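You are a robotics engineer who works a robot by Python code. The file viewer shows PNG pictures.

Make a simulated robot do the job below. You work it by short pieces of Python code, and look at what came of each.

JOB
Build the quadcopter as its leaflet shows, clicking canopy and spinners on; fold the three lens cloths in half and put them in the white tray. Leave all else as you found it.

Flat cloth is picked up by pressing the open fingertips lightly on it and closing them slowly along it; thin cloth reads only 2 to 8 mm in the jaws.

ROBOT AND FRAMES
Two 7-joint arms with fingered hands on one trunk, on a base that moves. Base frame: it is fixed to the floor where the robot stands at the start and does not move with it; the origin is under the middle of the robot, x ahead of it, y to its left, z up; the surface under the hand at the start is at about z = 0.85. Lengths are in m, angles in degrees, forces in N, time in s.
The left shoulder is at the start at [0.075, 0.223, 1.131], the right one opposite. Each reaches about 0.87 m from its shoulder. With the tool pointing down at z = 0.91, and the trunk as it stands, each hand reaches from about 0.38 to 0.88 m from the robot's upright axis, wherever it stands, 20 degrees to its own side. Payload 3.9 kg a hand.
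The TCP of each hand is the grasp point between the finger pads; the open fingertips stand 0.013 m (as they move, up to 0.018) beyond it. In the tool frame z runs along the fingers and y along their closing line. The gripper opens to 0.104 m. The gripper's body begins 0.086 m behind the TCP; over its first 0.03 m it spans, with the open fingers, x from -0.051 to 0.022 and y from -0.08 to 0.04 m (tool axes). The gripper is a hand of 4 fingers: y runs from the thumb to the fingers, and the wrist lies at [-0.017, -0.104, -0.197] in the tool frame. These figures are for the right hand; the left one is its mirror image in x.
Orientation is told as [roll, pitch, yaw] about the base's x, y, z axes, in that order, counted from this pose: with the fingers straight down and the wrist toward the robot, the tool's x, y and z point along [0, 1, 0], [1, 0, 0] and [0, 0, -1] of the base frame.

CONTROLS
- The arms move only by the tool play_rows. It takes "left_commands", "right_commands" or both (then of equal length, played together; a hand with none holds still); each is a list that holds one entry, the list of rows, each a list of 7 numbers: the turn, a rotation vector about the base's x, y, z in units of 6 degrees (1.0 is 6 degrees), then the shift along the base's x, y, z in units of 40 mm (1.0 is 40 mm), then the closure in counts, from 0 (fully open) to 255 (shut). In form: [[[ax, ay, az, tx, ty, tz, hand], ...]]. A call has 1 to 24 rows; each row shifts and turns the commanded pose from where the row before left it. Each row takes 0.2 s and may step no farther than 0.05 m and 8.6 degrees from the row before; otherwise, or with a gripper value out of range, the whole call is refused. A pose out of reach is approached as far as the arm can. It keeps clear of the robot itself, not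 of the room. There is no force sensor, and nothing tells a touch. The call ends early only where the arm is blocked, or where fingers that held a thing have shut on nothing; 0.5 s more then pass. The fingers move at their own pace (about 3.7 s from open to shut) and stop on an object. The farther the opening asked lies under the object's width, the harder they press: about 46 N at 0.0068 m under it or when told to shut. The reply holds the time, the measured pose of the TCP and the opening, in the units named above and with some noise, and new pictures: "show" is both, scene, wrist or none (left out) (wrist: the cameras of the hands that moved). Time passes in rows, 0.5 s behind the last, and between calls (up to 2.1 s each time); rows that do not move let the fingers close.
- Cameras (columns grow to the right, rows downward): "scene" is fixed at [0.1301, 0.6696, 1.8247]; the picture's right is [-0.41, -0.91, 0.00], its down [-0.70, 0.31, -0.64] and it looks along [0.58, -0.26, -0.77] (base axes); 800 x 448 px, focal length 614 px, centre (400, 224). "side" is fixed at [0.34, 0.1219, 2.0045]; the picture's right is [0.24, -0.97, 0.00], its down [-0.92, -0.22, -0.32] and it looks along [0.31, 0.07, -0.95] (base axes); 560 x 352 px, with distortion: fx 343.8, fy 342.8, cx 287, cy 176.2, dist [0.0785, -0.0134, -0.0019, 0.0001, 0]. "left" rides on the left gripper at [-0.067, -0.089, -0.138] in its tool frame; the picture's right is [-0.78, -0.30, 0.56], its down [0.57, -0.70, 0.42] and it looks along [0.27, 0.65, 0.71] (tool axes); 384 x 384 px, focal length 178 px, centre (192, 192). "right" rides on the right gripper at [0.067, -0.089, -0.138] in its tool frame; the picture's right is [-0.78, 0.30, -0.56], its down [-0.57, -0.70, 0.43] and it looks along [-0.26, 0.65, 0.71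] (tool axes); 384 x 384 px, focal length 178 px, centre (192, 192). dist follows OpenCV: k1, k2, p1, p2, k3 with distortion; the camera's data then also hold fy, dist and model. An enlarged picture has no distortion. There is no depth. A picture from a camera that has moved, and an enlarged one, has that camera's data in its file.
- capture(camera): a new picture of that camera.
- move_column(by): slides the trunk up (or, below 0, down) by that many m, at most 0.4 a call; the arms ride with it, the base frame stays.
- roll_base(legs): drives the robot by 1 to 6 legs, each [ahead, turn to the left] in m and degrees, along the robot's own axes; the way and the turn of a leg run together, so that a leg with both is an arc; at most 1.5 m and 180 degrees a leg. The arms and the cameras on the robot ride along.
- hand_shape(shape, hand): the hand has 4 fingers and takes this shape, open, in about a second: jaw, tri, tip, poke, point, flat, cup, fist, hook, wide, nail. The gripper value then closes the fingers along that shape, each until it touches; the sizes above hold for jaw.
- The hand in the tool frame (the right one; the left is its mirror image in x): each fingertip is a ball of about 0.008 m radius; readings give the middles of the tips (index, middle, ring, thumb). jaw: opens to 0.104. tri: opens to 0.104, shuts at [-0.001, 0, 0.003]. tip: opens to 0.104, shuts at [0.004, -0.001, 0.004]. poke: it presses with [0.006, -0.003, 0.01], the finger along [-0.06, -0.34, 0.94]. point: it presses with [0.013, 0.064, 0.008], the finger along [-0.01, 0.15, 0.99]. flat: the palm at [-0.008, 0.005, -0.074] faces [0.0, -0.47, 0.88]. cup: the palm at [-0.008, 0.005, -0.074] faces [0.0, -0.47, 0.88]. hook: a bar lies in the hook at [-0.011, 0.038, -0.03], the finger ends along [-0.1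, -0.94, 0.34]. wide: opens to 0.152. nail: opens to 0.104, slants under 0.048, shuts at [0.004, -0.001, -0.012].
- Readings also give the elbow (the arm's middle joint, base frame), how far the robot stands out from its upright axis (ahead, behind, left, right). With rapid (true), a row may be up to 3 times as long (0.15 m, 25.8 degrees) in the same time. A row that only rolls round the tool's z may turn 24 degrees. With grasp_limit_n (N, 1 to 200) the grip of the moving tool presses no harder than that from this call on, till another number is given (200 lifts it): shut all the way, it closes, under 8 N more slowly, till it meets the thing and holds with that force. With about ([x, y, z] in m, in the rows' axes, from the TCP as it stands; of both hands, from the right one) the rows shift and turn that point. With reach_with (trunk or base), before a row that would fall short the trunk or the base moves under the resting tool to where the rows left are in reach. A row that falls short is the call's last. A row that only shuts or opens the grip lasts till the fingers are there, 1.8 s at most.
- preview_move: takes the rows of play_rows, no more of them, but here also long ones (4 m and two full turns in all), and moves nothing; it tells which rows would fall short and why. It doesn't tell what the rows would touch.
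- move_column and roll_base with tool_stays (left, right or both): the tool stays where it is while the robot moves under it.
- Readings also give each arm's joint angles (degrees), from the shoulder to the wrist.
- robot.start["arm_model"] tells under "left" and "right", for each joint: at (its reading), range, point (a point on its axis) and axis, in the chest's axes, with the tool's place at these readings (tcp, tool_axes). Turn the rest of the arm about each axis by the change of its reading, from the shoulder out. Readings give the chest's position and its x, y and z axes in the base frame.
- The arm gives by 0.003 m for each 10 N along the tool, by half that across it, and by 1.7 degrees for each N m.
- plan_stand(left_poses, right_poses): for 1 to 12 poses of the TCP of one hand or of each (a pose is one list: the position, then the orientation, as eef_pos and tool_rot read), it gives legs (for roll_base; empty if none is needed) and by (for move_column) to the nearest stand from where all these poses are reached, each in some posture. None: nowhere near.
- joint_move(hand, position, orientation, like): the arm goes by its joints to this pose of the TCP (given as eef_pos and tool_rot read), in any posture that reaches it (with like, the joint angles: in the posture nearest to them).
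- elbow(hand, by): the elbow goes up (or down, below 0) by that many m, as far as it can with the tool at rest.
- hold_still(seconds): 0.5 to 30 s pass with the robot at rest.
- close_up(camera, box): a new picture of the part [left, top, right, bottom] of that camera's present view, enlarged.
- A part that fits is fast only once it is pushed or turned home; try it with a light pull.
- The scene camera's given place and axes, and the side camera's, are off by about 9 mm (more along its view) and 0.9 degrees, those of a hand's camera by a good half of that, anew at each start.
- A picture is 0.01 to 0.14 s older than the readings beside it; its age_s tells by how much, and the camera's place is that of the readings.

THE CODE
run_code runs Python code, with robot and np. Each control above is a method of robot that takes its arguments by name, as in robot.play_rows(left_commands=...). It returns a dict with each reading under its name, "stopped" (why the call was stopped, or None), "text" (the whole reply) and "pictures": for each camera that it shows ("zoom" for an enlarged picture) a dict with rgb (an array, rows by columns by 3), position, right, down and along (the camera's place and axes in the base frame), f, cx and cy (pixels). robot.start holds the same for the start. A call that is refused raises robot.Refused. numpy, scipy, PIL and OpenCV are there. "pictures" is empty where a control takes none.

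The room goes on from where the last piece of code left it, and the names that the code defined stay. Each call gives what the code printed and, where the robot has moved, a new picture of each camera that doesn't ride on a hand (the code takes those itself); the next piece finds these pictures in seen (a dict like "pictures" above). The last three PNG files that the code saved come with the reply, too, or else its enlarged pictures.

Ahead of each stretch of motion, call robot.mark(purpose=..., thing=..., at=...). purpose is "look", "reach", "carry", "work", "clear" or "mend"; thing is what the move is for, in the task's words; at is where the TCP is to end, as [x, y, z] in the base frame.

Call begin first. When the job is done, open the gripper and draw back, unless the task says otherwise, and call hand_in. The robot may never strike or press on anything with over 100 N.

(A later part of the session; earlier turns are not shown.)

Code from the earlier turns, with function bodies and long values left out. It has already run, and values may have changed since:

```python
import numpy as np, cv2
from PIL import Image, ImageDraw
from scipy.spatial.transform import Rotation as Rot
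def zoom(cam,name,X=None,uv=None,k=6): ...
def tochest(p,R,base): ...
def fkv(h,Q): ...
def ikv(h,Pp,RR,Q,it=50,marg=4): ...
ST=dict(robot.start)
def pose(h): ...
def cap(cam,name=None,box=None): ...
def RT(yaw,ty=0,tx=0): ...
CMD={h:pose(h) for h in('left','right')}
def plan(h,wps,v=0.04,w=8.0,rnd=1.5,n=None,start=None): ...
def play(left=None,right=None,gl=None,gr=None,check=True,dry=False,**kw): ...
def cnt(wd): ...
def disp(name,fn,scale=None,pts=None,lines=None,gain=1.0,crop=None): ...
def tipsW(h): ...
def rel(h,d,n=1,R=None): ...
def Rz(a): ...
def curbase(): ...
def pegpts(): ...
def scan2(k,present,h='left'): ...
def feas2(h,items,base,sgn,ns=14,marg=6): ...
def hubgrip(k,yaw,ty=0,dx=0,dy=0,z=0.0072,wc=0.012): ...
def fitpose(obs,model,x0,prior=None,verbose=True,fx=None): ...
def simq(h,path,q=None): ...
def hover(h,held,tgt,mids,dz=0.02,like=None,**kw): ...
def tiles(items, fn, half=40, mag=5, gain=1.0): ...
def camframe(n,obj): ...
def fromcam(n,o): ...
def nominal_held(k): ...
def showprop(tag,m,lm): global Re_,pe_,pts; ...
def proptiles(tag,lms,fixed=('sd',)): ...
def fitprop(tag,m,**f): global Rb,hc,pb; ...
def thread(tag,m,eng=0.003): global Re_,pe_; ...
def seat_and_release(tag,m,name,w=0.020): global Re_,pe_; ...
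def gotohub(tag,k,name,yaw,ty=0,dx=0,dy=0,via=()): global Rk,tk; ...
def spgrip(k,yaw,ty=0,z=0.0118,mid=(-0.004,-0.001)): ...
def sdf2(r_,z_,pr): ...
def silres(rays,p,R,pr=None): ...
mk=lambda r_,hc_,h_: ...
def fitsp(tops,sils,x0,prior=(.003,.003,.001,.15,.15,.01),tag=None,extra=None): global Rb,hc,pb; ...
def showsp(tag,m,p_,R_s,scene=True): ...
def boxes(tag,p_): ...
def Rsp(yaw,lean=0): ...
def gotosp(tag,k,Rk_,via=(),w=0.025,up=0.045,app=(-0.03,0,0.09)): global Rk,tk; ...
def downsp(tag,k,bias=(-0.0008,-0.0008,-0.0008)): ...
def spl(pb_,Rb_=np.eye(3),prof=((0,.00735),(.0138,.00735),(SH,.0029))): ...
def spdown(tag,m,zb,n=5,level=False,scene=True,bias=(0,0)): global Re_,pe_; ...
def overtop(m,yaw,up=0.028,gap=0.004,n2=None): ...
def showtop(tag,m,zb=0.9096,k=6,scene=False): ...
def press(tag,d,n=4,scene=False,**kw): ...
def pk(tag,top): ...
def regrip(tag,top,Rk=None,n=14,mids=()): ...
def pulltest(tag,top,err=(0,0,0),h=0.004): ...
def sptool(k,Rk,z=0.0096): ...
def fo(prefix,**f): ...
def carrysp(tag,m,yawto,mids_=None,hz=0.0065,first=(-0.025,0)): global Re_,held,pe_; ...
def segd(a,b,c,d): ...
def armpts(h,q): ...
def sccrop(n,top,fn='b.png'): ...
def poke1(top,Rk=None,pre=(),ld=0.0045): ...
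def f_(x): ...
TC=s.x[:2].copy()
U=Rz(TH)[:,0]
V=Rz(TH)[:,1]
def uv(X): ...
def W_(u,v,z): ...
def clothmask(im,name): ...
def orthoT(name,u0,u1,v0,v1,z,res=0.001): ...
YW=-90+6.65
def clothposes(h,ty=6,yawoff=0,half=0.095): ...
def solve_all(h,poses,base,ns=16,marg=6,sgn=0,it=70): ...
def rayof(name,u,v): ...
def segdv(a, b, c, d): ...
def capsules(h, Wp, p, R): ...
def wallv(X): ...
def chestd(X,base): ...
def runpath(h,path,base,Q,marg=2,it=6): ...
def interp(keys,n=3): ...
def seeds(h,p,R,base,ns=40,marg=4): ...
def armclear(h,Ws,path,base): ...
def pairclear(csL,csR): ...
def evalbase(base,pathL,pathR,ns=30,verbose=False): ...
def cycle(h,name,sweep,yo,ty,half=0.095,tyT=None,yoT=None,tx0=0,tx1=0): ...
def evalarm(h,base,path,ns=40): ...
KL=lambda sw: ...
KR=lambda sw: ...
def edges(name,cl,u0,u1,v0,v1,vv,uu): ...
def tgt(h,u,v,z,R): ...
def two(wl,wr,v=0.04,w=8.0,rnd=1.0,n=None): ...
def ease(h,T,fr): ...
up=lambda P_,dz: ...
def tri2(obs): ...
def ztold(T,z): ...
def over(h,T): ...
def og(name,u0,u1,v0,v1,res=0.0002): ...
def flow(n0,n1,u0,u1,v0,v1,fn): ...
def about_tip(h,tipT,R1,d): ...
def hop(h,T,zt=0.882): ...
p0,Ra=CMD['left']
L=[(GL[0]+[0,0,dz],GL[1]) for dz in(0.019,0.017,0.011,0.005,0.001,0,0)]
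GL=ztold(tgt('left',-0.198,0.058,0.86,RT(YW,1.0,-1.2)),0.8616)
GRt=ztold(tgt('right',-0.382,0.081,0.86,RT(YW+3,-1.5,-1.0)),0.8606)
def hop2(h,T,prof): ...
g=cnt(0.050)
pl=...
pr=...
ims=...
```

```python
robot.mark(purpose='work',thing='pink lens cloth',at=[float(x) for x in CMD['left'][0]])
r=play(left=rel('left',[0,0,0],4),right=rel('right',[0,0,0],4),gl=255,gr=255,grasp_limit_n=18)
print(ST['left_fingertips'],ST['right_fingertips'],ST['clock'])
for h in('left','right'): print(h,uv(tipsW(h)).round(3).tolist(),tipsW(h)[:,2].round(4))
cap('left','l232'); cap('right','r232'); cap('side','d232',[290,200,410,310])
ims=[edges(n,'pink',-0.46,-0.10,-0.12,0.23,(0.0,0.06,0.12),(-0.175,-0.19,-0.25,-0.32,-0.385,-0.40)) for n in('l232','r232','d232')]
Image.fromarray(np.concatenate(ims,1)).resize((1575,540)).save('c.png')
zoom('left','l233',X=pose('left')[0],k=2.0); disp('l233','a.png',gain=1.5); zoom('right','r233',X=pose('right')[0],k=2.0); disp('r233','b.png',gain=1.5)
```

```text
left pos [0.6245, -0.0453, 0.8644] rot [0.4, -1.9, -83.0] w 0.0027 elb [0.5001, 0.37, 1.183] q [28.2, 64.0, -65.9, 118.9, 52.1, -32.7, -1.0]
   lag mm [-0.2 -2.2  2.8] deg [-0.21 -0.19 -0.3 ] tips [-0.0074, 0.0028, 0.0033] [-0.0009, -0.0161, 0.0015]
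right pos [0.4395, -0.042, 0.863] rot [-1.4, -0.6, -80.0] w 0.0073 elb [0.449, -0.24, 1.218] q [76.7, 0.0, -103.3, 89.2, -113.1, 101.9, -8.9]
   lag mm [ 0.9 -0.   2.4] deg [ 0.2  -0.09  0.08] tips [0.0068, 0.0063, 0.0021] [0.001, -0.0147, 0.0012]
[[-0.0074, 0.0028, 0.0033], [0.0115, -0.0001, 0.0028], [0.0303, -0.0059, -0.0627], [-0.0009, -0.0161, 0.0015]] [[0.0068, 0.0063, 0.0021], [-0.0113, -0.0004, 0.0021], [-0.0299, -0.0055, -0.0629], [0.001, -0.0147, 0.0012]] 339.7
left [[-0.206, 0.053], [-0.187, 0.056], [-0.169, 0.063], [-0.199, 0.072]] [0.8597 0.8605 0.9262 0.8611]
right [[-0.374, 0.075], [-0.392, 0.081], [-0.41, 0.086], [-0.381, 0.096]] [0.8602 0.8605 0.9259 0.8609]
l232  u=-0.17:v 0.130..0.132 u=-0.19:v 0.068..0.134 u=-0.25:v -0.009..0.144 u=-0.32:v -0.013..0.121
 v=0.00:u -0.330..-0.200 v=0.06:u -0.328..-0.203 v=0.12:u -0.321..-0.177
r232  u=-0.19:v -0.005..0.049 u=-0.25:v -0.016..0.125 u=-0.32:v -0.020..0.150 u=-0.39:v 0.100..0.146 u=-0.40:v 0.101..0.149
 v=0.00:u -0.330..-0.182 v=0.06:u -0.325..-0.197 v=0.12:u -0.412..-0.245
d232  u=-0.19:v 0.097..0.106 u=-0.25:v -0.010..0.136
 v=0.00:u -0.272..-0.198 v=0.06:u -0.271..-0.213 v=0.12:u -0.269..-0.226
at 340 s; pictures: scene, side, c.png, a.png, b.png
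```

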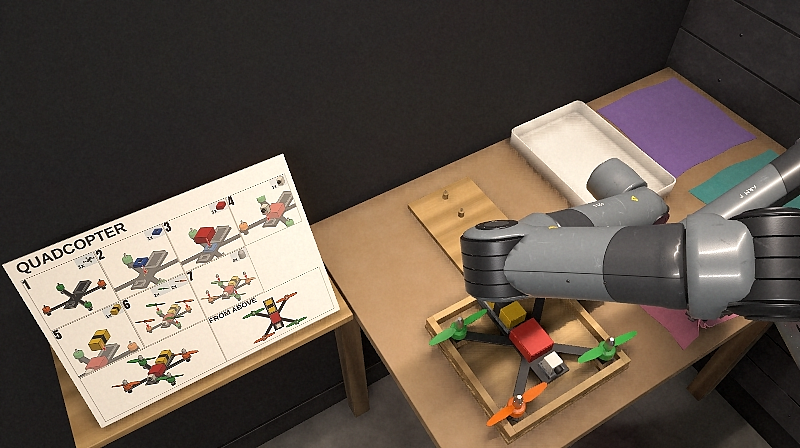

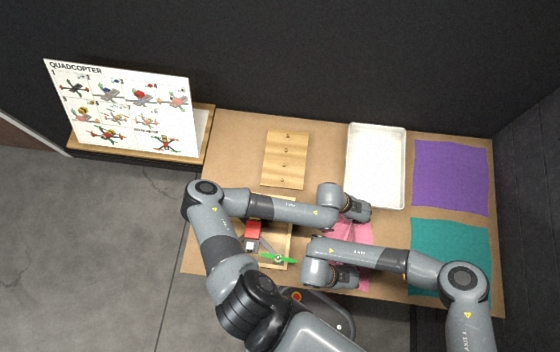

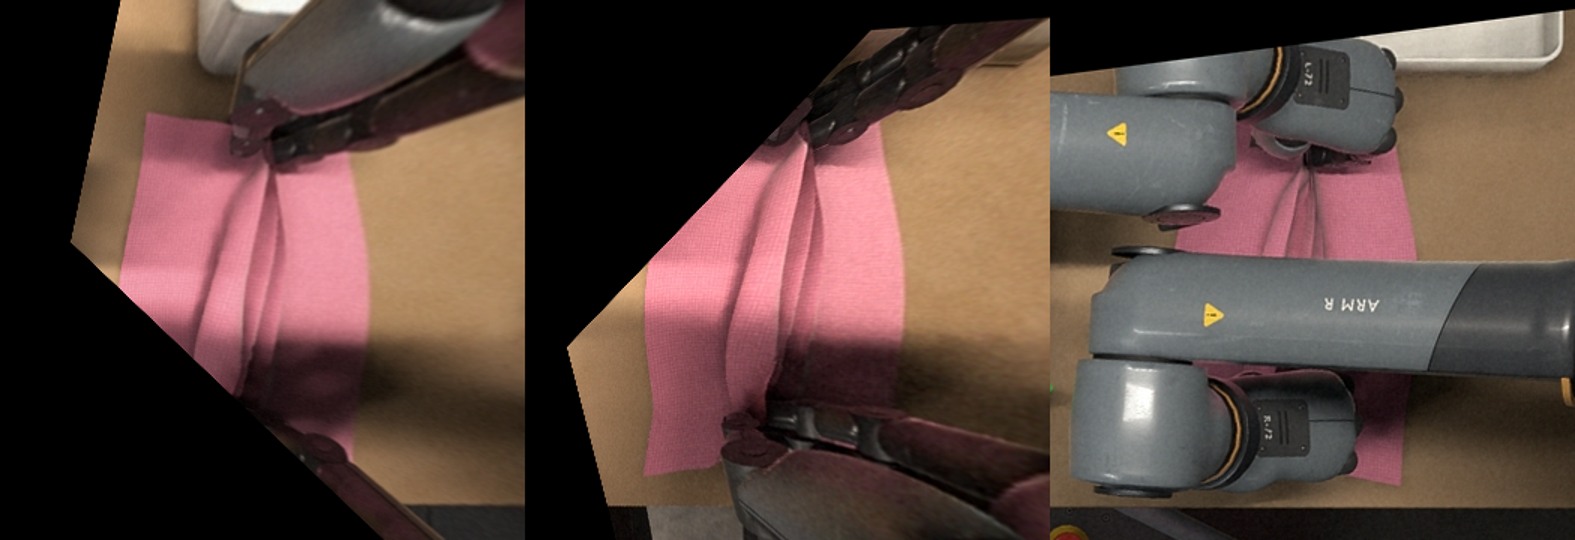

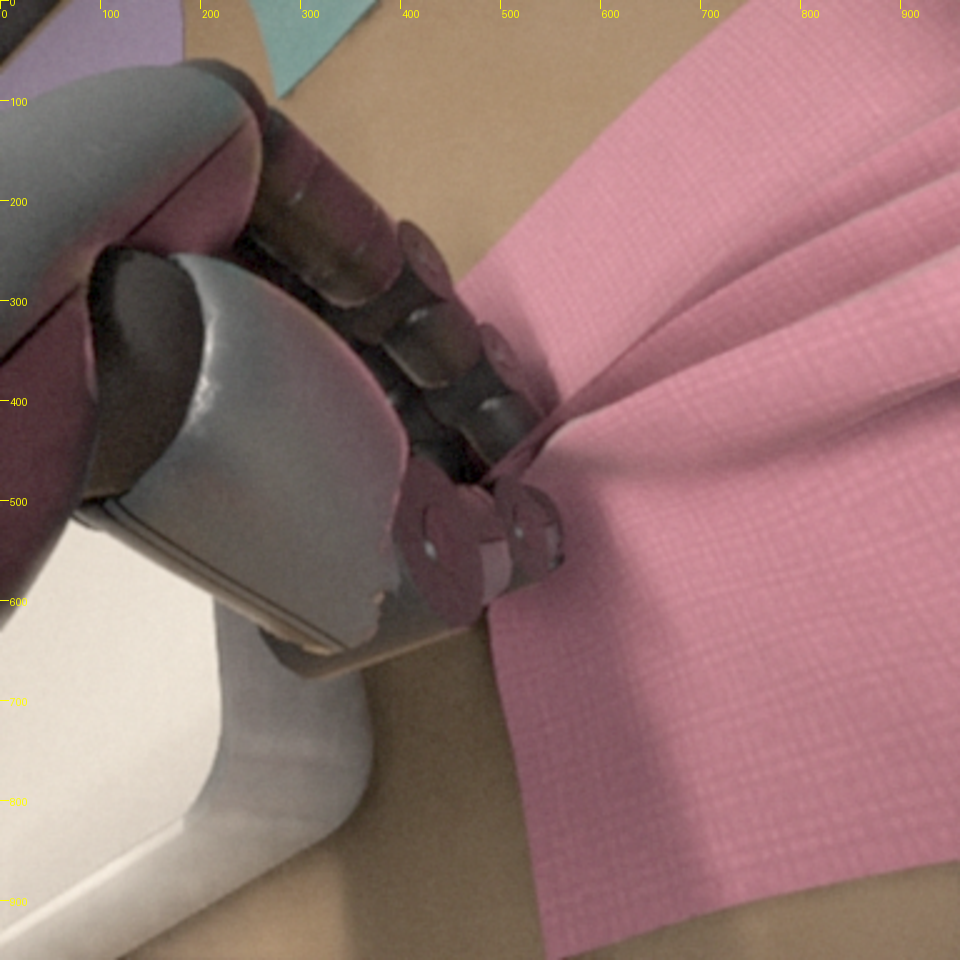

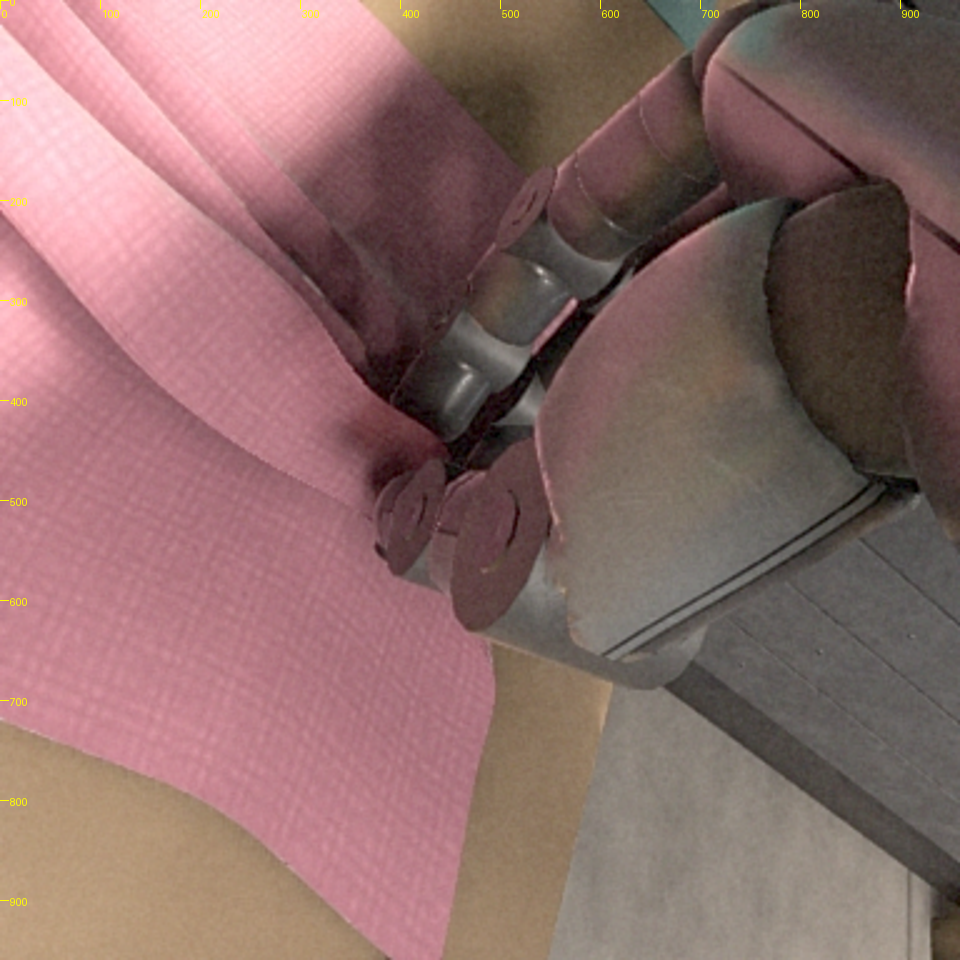

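```python
TL=tgt('left',-0.193,0.056,1.005,RT(YW+4,4,0)); TR=tgt('right',-0.383,0.056,1.005,RT(YW+6,0,3))
robot.mark(purpose='work',thing='pink lens cloth',at=[float(x) for x in TL[0]])
fr=[0.03,0.09,0.19,0.32,0.46,0.6,0.74,0.86,0.95,1.0]
def lin(h,T,fr):
    p0,Ra=CMD[h]; rv=Rot.from_matrix(T[1]@Ra.T).as_rotvec()
    return [(p0+s*(T[0]-p0),Rot.from_rotvec(s*rv).as_matrix()@Ra) for s in fr]
r=play(left=lin('left',TL,fr),right=lin('right',TR,fr))
print(ST['left_fingertips'],ST['right_fingertips'],ST['clock'],ST['chest position'])
cap('left','l234'); cap('right','r234'); disp('l234','a.png',gain=1.3); disp('r234','b.png',gain=1.3)
cap('scene','s234',[560,150,760,380]); disp('s234','c.png',gain=1.2,scale=1.2)
```

```text
left pos [0.6292, -0.0459, 1.0072] rot [3.2, -0.3, -78.8] w 0.0 elb [0.509, 0.3909, 1.2531] q [35.9, 76.3, -56.1, 136.7, 57.7, -45.3, 12.2]
   lag mm [-0.7 -1.4  0.8] deg [ 0.1   0.06 -0.1 ] tips [-0.0065, 0.0005, 0.0029] [-0.0004, -0.0171, 0.0034]
right pos [0.4416, -0.0669, 1.0053] rot [0.0, 3.2, -77.2] w 0.0 elb [0.4612, -0.285, 1.3501] q [98.3, 15.7, -95.2, 111.6, -95.8, 99.6, -7.4]
   lag mm [ 1.3  0.2 -0.3] deg [ 0.01 -0.03 -0.12] tips [0.0067, 0.0054, 0.0032] [0.0008, -0.0128, 0.0022]
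[[-0.0065, 0.0005, 0.0029], [0.0103, -0.0013, 0.0035], [0.0306, -0.0052, -0.0639], [-0.0004, -0.0171, 0.0034]] [[0.0067, 0.0054, 0.0032], [-0.0106, 0.0003, 0.004], [-0.0299, -0.0048, -0.0644], [0.0008, -0.0128, 0.0022]] 342.2 [0.1637, -0.0003, 1.3016]
at 344 s; pictures: scene, side, a.png, b.png, c.png
```

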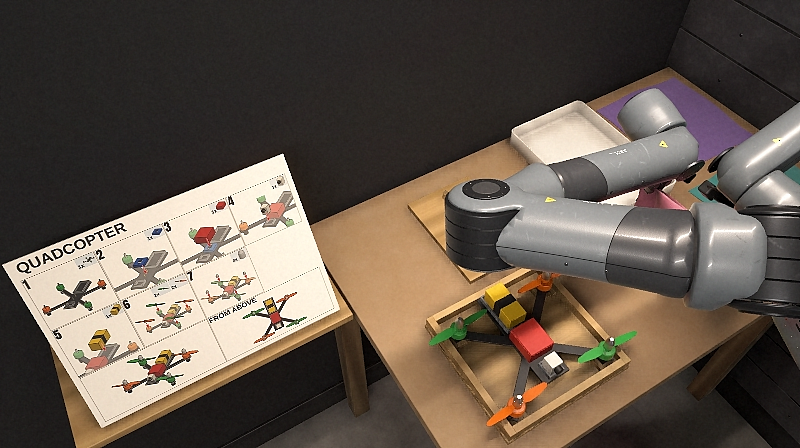

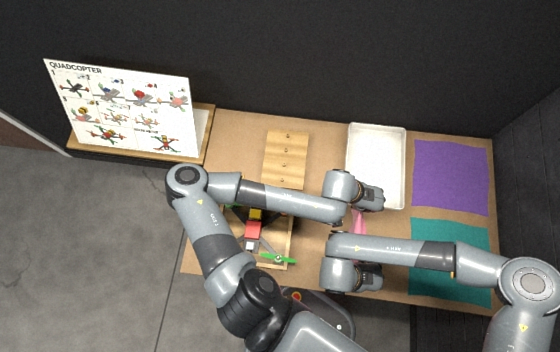

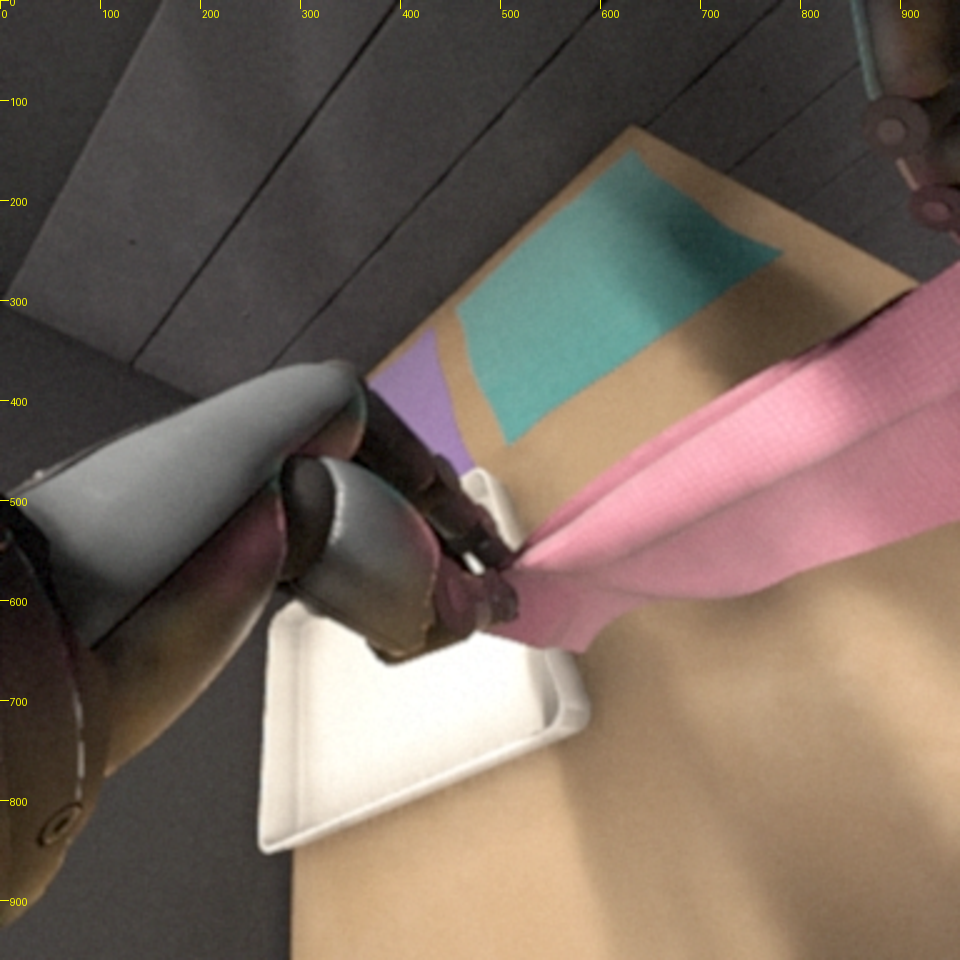

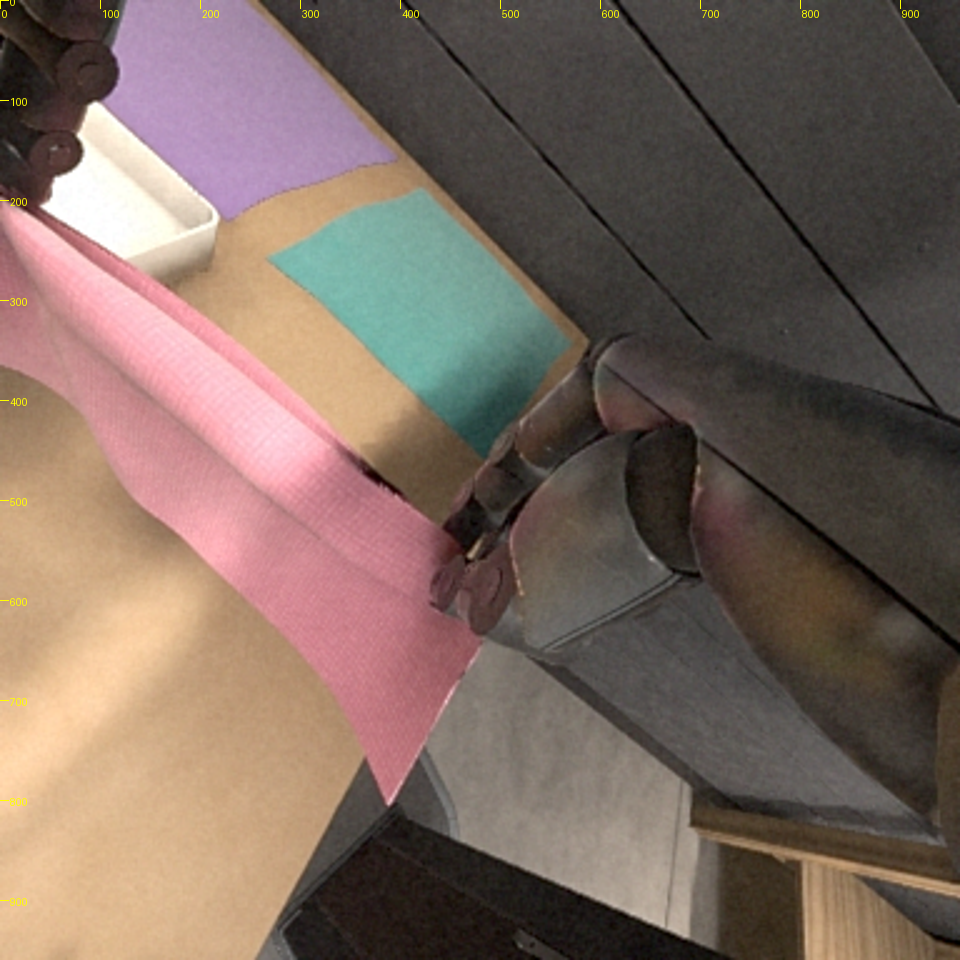

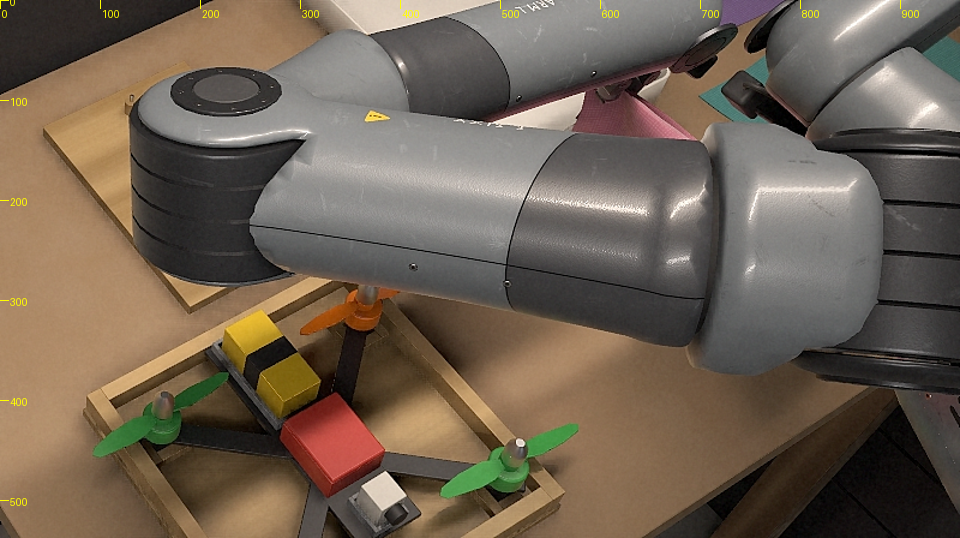

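```python
def onv(name,u,v,vv):
    o,d=rayof(name,u,v); t=(vv-(o[:2]-TC)@V[:2])/(d[:2]@V[:2]); X=o+t*d; return np.r_[uv(X)[0],X[2]].round(3)
for h in('left','right'): print(h,uv(tipsW(h)).round(3).tolist(),tipsW(h)[:,2].round(4))
for vv in(0.065,0.075,0.085):
    print(vv,[onv('r234',*x,vv).tolist() for x in((388,805),(335,700),(135,497),(80,405))],[onv('l234',*x,vv).tolist() for x in((583,652),(640,603),(750,592),(950,522))])
print(tri2([('r234',135,497),('l234',750,592)]),uv(tri2([('r234',135,497),('l234',750,592)])[0]))
cap('side','d234',[320,185,400,265]); disp('d234','a.png',gain=1.2,scale=2)
```

```text
left [[-0.198, 0.054], [-0.182, 0.057], [-0.167, 0.063], [-0.194, 0.072]] [1.0033 1.0039 1.0726 1.0033]
right [[-0.374, 0.052], [-0.392, 0.056], [-0.411, 0.055], [-0.382, 0.07]] [1.0018 1.0012 1.0698 1.0038]
0.065 [[-0.883, 0.065, -0.073], [-0.447, 0.065, 0.677], [-0.242, 0.065, 0.85], [-0.218, 0.065, 0.919]] [[-0.166, 0.065, 0.874], [-0.219, 0.065, 0.906], [-0.264, 0.065, 0.835], [-0.374, 0.065, 0.788]]
0.075 [[-0.809, 0.075, 0.089], [-0.431, 0.075, 0.739], [-0.254, 0.075, 0.889], [-0.233, 0.075, 0.949]] [[-0.181, 0.075, 0.909], [-0.227, 0.075, 0.937], [-0.266, 0.075, 0.875], [-0.361, 0.075, 0.834]]
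0.085 [[-0.735, 0.085, 0.252], [-0.415, 0.085, 0.802], [-0.265, 0.085, 0.929], [-0.248, 0.085, 0.979]] [[-0.195, 0.085, 0.944], [-0.234, 0.085, 0.968], [-0.267, 0.085, 0.915], [-0.349, 0.085, 0.88]]
(array([ 0.5526, -0.0237,  0.9368]), [np.float64(0.0016718358658415727), np.float64(0.0016718358658415421)]) [[-0.268   0.0888]]
at 344 s; pictures: a.png
```

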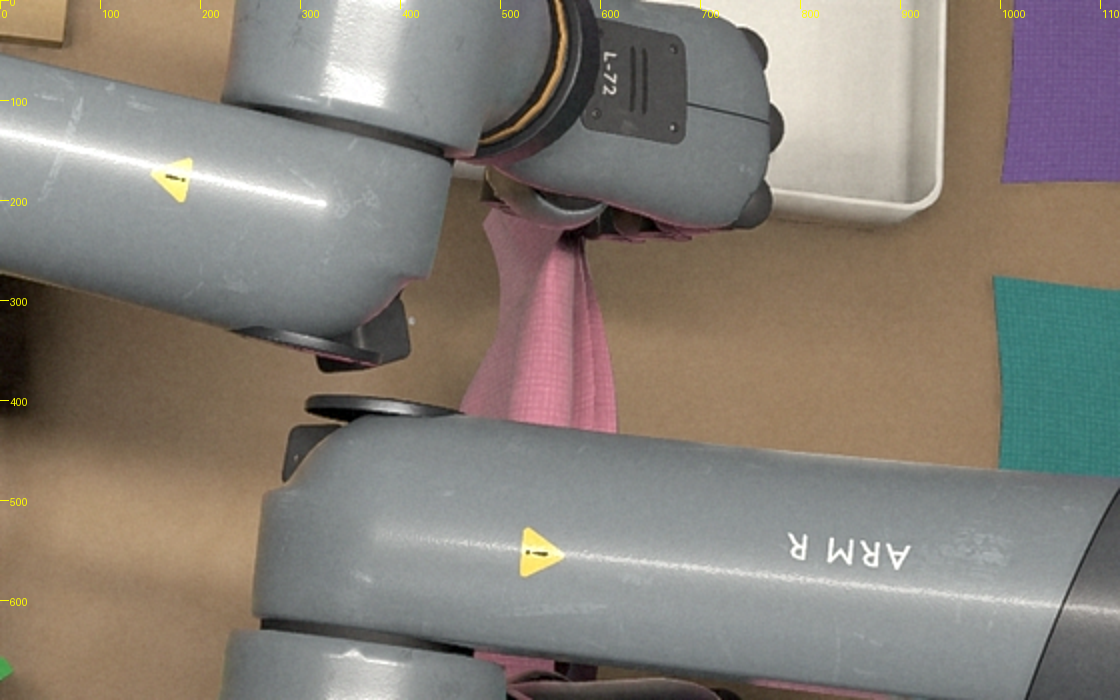

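```python
def axesW(h,Q,base):
    p,R,J,pts=fkv(h,np.atleast_2d(Q)); ax=J[:,3:,:].transpose(0,2,1)/0.25; Rb=Rz(base[2])
    return pts@Rb.T+[base[0],base[1],base[3]],ax@Rb.T,p@Rb.T+[base[0],base[1],base[3]],Rb@R
b=curbase(); SG={}
for h,d in(('left',-U),('right',U)):
    W,A,p,R=axesW(h,np.array(ST[h+'_joint angles']),b); SG[h]=np.sign(A[0,5]@d); print(h,A[0,5].round(2),SG[h],W[0,5].round(3))
def caps2(h,Q,base):
    W,A,p,R=axesW(h,Q,base); s=1 if h=='right' else -1; T=lambda x:p+R@np.array(x,float); o=SG[h]*A[:,5]
    return [(W[:,1],W[:,3],0.06),(W[:,3],W[:,4],0.058),(W[:,4]*0.6+W[:,5]*0.4+0.02*o,W[:,5]+0.046*o,0.033),(W[:,5]-0.0*o,W[:,5]+0.047*o,0.034),(W[:,5],W[:,6],0.034),
            (W[:,6],T([-s*0.012,0.0,-0.07]),0.038),(T([-s*0.005,0,-0.06]),T([0,0,-0.015]),0.03),(T([s*0.066,-0.105,-0.147]),T([s*0.066,-0.09,-0.138]),0.016)]
def simboth(pl,pr,base=None,q0=None,every=1,show=True):
    base=base or curbase(); Qs={};C_={};out={}
    for h,path in(('left',pl),('right',pr)):
        q=np.array([ST[h+'_joint angles'] if q0 is None else q0[h]],float); L=[];oks=[]
        for p,R in path:
            a,b_=tochest(p,R,base); q,ok,_=ikv(h,a[None],b_[None],q,it=15,marg=1); L.append(q[0]); oks.append(ok[0])
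        Qs[h]=np.array(L); C_[h]=caps2(h,Qs[h],base); out[h]=np.array(oks)
    pc=np.min([segdv(a,b_,c,d)-r_-s for a,b_,r_ in C_['left'] for c,d,s in C_['right']],0)
    wl={h:np.min([np.minimum(wallv(a),wallv(b_))-r_ for a,b_,r_ in C_[h]],0) for h in C_}
    if show:
        for i in sorted(set(list(range(0,len(pl),every))+[len(pl)-1])):
            print(i,'L',np.r_[uv(pl[i][0])[0],pl[i][0][2]].round(3),Qs['left'][i].round(0).astype(int),out['left'][i],'w %.3f'%wl['left'][i],'| R',Qs['right'][i].round(0).astype(int),out['right'][i],'w %.3f'%wl['right'][i],'| pair %.3f'%pc[i])
    print('min pair %.3f wallL %.3f wallR %.3f ok'%(pc.min(),wl['left'].min(),wl['right'].min()),out['left'].all(),out['right'].all())
    return {h:Qs[h][-1] for h in Qs}
simboth([CMD['left']],[CMD['right']])
def pairpose(uc,v,z,yl=8,yr=12,tyl=12,tyr=8,txl=0,txr=0,half=0.095):
    return tgt('left',uc+half,v,z,RT(YW+yl,tyl,txl)),tgt('right',uc-half,v,z,RT(YW+yr,tyr,txr))
K=[pairpose(-0.2,0.062,1.012,6,9,7,4,0,6),pairpose(-0.002,0.072,1.0,txr=12),pairpose(-0.002,0.075,0.962,txr=12,txl=2)]
K2=[pairpose(-0.002,0.05,0.934,txr=12,txl=5),pairpose(-0.002,0.008,0.914,txr=15,txl=11),pairpose(-0.002,-0.03,0.882,txr=18,txl=16)]
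pl,pr=two([k[0] for k in K],[k[1] for k in K],v=0.03); q=simboth(pl,pr,every=2)
pl2=plan('left',[k[0] for k in K2],0.012,8,1.0,n=12,start=pl[-1]); pr2=plan('right',[k[1] for k in K2],0.012,8,1.0,n=12,start=pr[-1]); simboth(pl2,pr2,q0=q,every=3)
print(len(pl),play(left=(pl+pl2)[:24],right=(pr+pr2)[:24],dry=True))
```

```text
left [-0.98 -0.02 -0.18] 1.0 [0.614 0.059 1.204]
right [-0.99 -0.11 -0.07] -1.0 [0.404 0.021 1.208]
0 L [-0.194  0.059  1.006] [ 36  77 -56 137  58 -45  12] True w 0.319 | R [ 98  16 -95 112 -96 100  -7] True w 0.186 | pair 0.021
min pair 0.021 wallL 0.319 wallR 0.186 ok True True
0 L [-0.18   0.06   1.007] [ 37  77 -56 135  59 -45  10] True w 0.306 | R [ 99  16 -95 110 -97  99 -10] True w 0.184 | pair 0.021
2 L [-0.121  0.064  1.012] [ 40  76 -55 126  66 -44   3] True w 0.249 | R [ 99  17 -94 103 -99  96 -18] True w 0.181 | pair 0.024
4 L [-0.062  0.067  1.01 ] [ 44  73 -56 116  73 -44  -6] True w 0.192 | R [  99   16  -94   93 -101   92  -27] True w 0.185 | pair 0.026
6 L [-0.003  0.07   1.006] [ 48  68 -56 104  79 -45 -16] True w 0.135 | R [  98   13  -93   81 -102   89  -36] True w 0.197 | pair 0.027
8 L [0.056 0.073 1.003] [ 52  62 -56  90  84 -46 -26] True w 0.078 | R [  96    8  -92   67 -103   85  -45] True w 0.217 | pair 0.030
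10 L [0.091 0.076 0.976] [ 54  56 -57  78  86 -46 -34] True w 0.044 | R [  93    2  -93   54 -104   81  -52] True w 0.222 | pair 0.026
11 L [0.091 0.077 0.963] [ 53  55 -58  76  85 -46 -35] True w 0.044 | R [  92    1  -94   52 -105   80  -52] True w 0.222 | pair 0.027
min pair 0.021 wallL 0.044 wallR 0.181 ok True True
0 L [0.091 0.073 0.958] [ 54  54 -58  75  85 -46 -35] True w 0.044 | R [  92    1  -94   52 -105   79  -52] True w 0.222 | pair 0.027
3 L [0.091 0.048 0.932] [ 56  47 -62  68  82 -46 -34] True w 0.043 | R [  89    3  -96   53 -106   76  -52] True w 0.221 | pair 0.024
6 L [0.091 0.015 0.917] [ 61  37 -65  56  80 -49 -33] True w 0.042 | R [  86    8  -97   55 -106   72  -55] True w 0.202 | pair 0.022
9 L [ 0.091 -0.014  0.894] [ 66  23 -67  35  82 -50 -40] True w 0.041 | R [  83   12  -97   54 -106   68  -58] True w 0.183 | pair 0.021
11 L [ 0.091 -0.028  0.883] [ 72  11 -72  13  93 -49 -50] False w 0.050 | R [  81   13  -97   54 -106   66  -60] True w 0.175 | pair 0.012
min pair 0.012 wallL 0.041 wallR 0.175 ok False True
12 (24, 'left hand would fall short: row 23, 24 (row 23: the arm is stretched; short by 0.005 m and 0.0 degrees; the last pose is in reach with the trunk moved by -0.05 m; with reach_with the robot looks for a place from which the rows are in reach)\nleft fingertips at the last pose, as now bent (base frame): [[0.916, -0.1, 0.878], [0.933, -0.094, 0.881], [0.943, -0.108, 0.949], [0.918, -0.082, 0.884]]\nright fingertips at the last pose, as now bent (base frame): [[0.743, -0.122, 0.877], [0.725, -0.122, 0.876], [0.703, -0.146, 0.939], [0.732, -0.108, 0.883]]')
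at 344 s; pictures: scene, side
```

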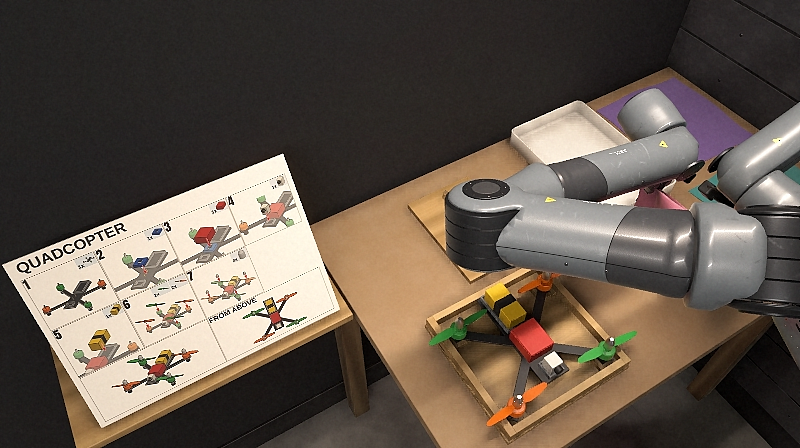

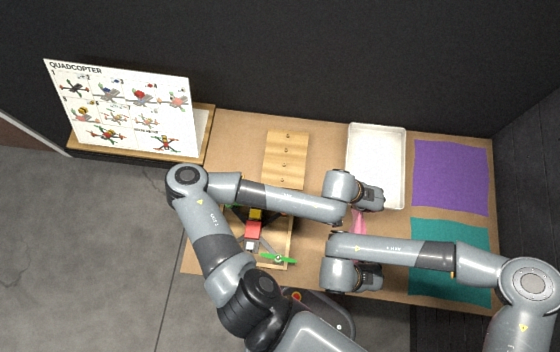

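```python
TL=ztold(tgt('left',-0.196,-0.005,0.86,RT(YW,2,-1)),0.868); TR=ztold(tgt('right',-0.380,-0.005,0.86,RT(YW+3,-1,-1)),0.867)
robot.mark(purpose='mend',thing='pink lens cloth',at=[float(x) for x in TL[0]])
def prof(h,T,pr):
    p0,Ra=CMD[h]; rv=Rot.from_matrix(T[1]@Ra.T).as_rotvec(); out=[]
    for s,sz in pr:
        p=p0+s*(T[0]-p0); p[2]=p0[2]+sz*(T[0][2]-p0[2]); out.append((p,Rot.from_rotvec(s*rv).as_matrix()@Ra))
    return out
pr_=[(0.12,0.03),(0.35,0.09),(0.62,0.17),(0.87,0.26),(1.04,0.35),(1.08,0.45),(1.06,0.56),(1.03,0.67),(1,0.78),(1,0.88),(1,0.96),(1,1)]
pl,pr=prof('left',TL,pr_),prof('right',TR,pr_); simboth(pl,pr,show=False)
r=play(left=pl,right=pr)
cap('left','l235'); cap('right','r235'); cap('side','d235',[300,200,420,310])
ims=[edges(n,'pink',-0.46,-0.10,-0.15,0.2,(-0.05,0.0,0.05),(-0.175,-0.19,-0.25,-0.32,-0.385,-0.40)) for n in('l235','r235','d235')]
Image.fromarray(np.concatenate(ims,1)).resize((1575,540)).save('c.png'); disp('l235','a.png',gain=1.2); disp('r235','b.png',gain=1.2)
```

```text
min pair 0.019 wallL 0.318 wallR 0.159 ok True True
left pos [0.632, -0.1066, 0.8684] rot [1.1, -1.6, -83.2] w 0.0 elb [0.5209, 0.3232, 1.1571] q [33.6, 53.5, -67.4, 112.9, 48.0, -37.9, 3.7]
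   lag mm [-0.4 -0.2  0.4] deg [-0.28  0.08 -0.17] tips [-0.0065, 0.0005, 0.0029] [-0.0004, -0.0171, 0.0034]
right pos [0.4513, -0.1272, 0.8682] rot [-0.9, -0.9, -79.9] w 0.0 elb [0.459, -0.2889, 1.2771] q [86.6, 11.8, -112.0, 100.3, -108.6, 90.8, -7.5]
   lag mm [1.2 1.1 1.2] deg [ 0.08 -0.2   0.16] tips [0.0067, 0.0054, 0.0032] [0.0004, -0.0125, 0.0021]
l235  u=-0.25:v -0.053..0.013 u=-0.32:v -0.061..0.015
 v=-0.05:u -0.335..-0.244 v=0.00:u -0.369..-0.203
r235  u=-0.19:v -0.021..-0.016 u=-0.25:v -0.061..0.010 u=-0.32:v -0.066..0.015 u=-0.39:v 0.009..0.057 u=-0.40:v 0.012..0.033
 v=-0.05:u -0.330..-0.224 v=0.00:u -0.372..-0.207 v=0.05:u -0.390..-0.359
d235  u=-0.25:v -0.043..0.013
 v=0.00:u -0.264..-0.212
at 347 s; pictures: scene, side, c.png, a.png, b.png
```

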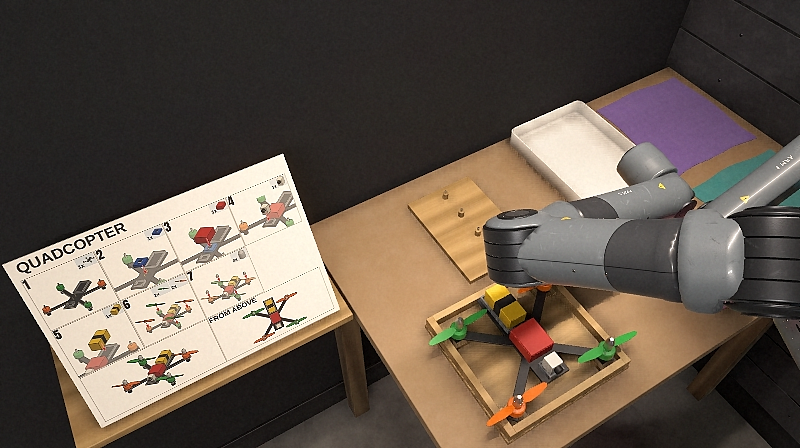

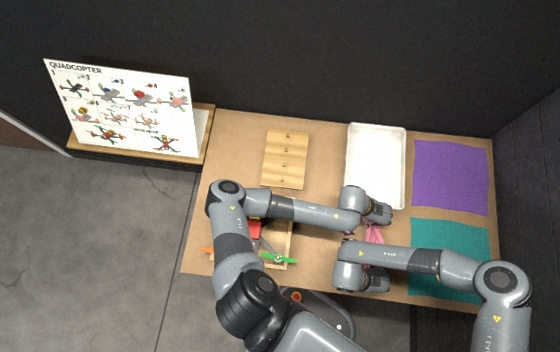

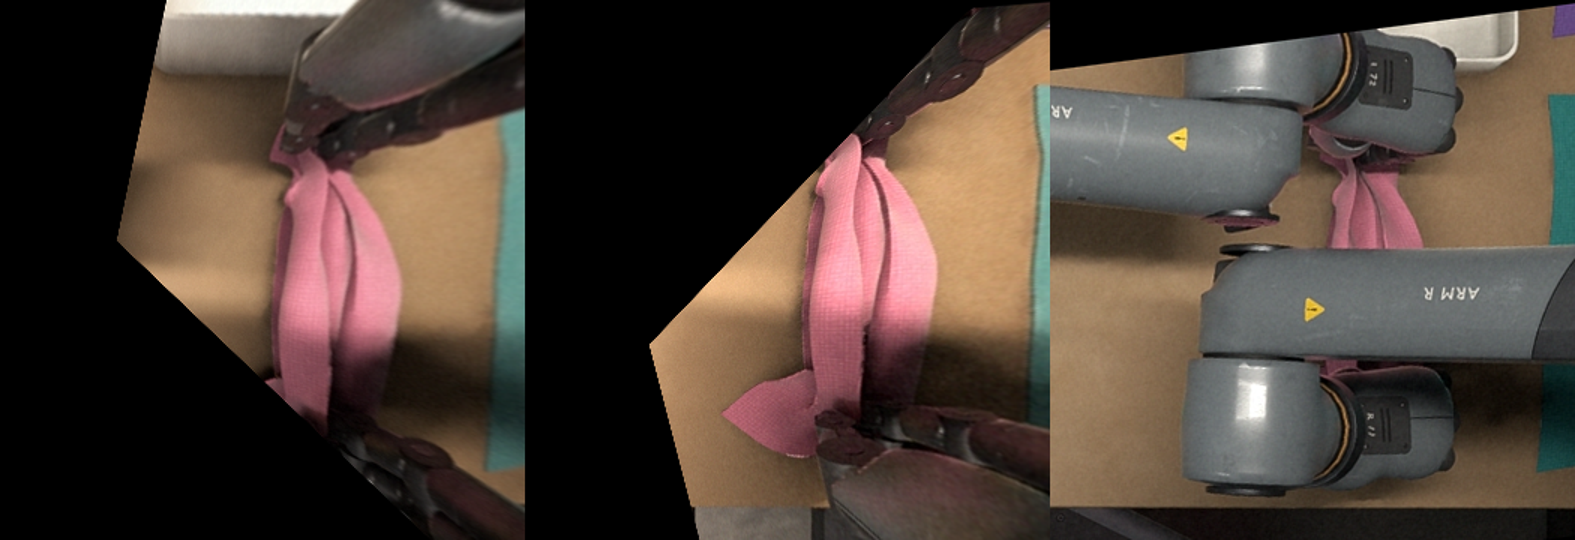

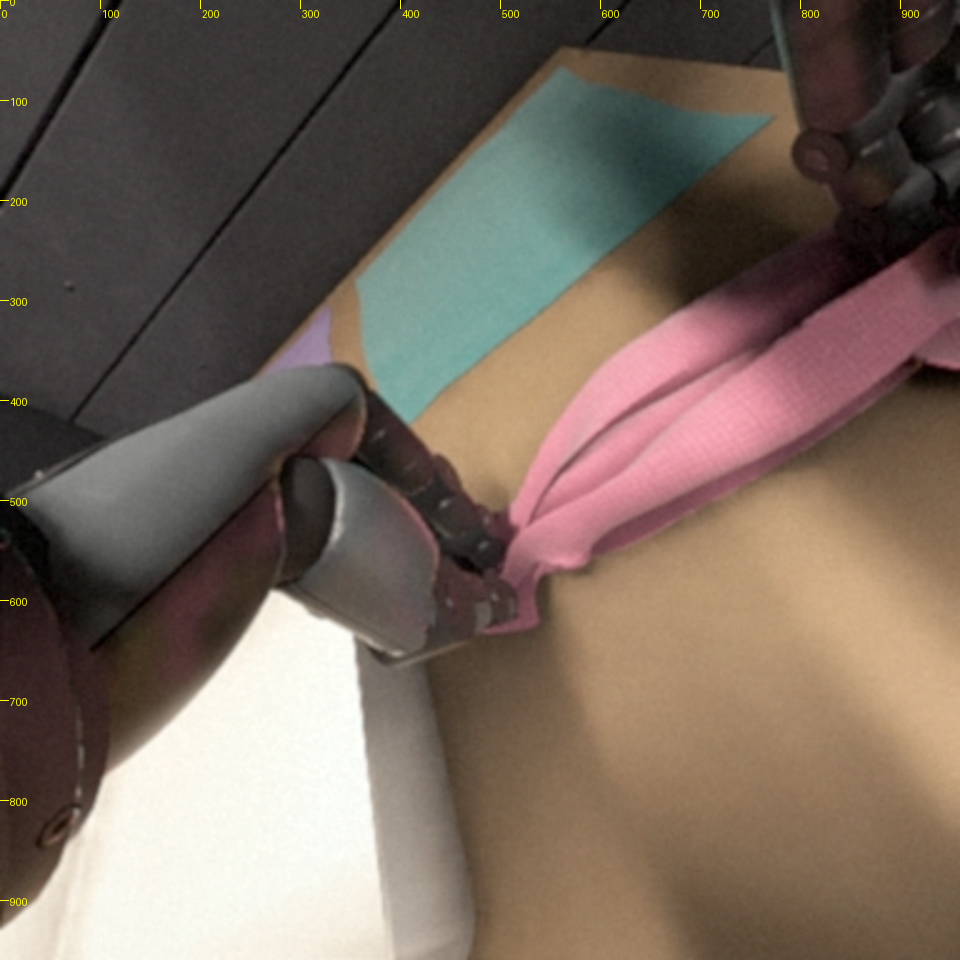

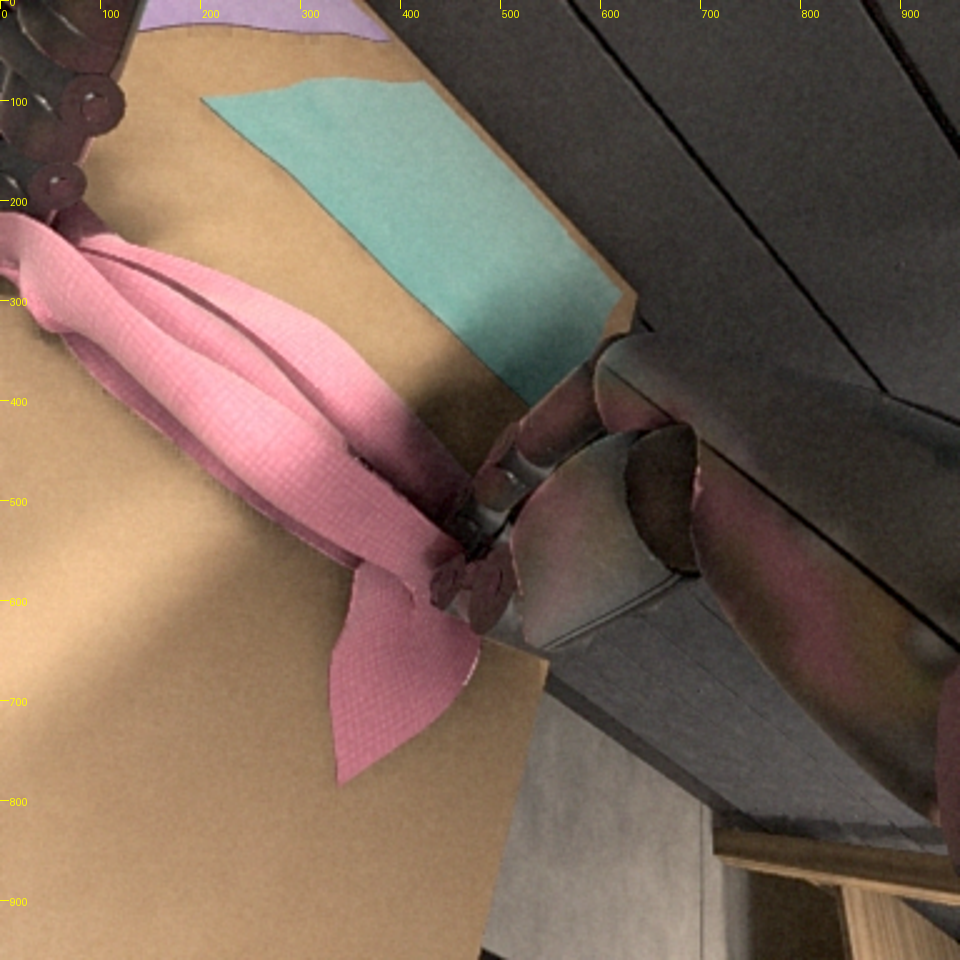

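```python
K=[pairpose(-0.288,0.0,0.93,1,4,3,0,0,0,0.093),pairpose(-0.285,0.025,1.005,4,7,5,2,0,3),pairpose(-0.2,0.05,1.012,6,9,7,4,0,6),pairpose(-0.002,0.074,1.0,txr=12),pairpose(-0.002,0.076,0.968,txr=12)]
pl,pr=two([k[0] for k in K],[k[1] for k in K],v=0.028,rnd=1.5); q=simboth(pl,pr,every=4); print(len(pl))
robot.mark(purpose='carry',thing='pink lens cloth',at=[float(x) for x in W_(0.093,-0.027,0.872)])
r=play(left=pl,right=pr)
print(ST['left_fingertips'],ST['right_fingertips'],ST['clock'],ST['chest position'])
cap('left','l236'); cap('right','r236'); disp('l236','a.png',gain=1.2); disp('r236','b.png',gain=1.2)
cap('scene','s236',[480,60,700,230]); disp('s236','c.png',gain=1.2,scale=1.3)
```

```text
0 L [-0.198 -0.002  0.876] [ 34  54 -67 114  48 -39   5] True w 0.318 | R [  87   12 -111  102 -108   91   -7] True w 0.181 | pair 0.020
4 L [-0.192  0.019  0.977] [ 37  65 -60 129  52 -48  12] True w 0.317 | R [  97   20 -101  114 -101   96   -8] True w 0.163 | pair 0.024
8 L [-0.118  0.049  1.012] [ 41  72 -55 125  65 -46   4] True w 0.247 | R [ 100   20  -95  105 -100   94  -19] True w 0.170 | pair 0.025
12 L [-0.013  0.065  1.007] [ 47  68 -55 106  77 -45 -14] True w 0.144 | R [  98   15  -94   84 -102   89  -35] True w 0.191 | pair 0.028
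16 L [0.088 0.077 0.996] [ 53  58 -55  80  86 -47 -33] True w 0.047 | R [  96    4  -93   57 -102   82  -51] True w 0.226 | pair 0.028
18 L [0.093 0.079 0.969] [ 52  55 -55  77  86 -45 -36] True w 0.042 | R [  93    1  -94   52 -104   80  -52] True w 0.221 | pair 0.028
min pair 0.020 wallL 0.042 wallR 0.161 ok True True
19
left pos [0.9122, 0.008, 0.9678] rot [11.2, -0.2, -74.5] w 0.0 elb [0.572, 0.293, 1.2232] q [51.2, 55.0, -54.2, 76.9, 84.6, -45.8, -35.1]
   lag mm [ 0.2 -0.8 -1. ] deg [ 0.18 -0.05  0.23] tips [-0.0065, 0.0005, 0.0029] [-0.0004, -0.0171, 0.0034]
right pos [0.723, -0.0139, 0.9671] rot [8.0, 12.5, -70.8] w 0.0 elb [0.4662, -0.2229, 1.3031] q [93.3, 1.1, -94.3, 52.3, -103.0, 79.3, -51.9]
   lag mm [ 0.8  0.5 -1.2] deg [0.34 0.06 0.3 ] tips [0.0067, 0.0054, 0.0032] [0.0004, -0.0125, 0.0021]
[[-0.0065, 0.0005, 0.0029], [0.0103, -0.0013, 0.0035], [0.0306, -0.0052, -0.0639], [-0.0004, -0.0171, 0.0034]] [[0.0067, 0.0054, 0.0032], [-0.0106, 0.0003, 0.004], [-0.0299, -0.0048, -0.0644], [0.0004, -0.0125, 0.0021]] 351.0 [0.1637, -0.0002, 1.3015]
at 352 s; pictures: scene, side, a.png, b.png, c.png
```

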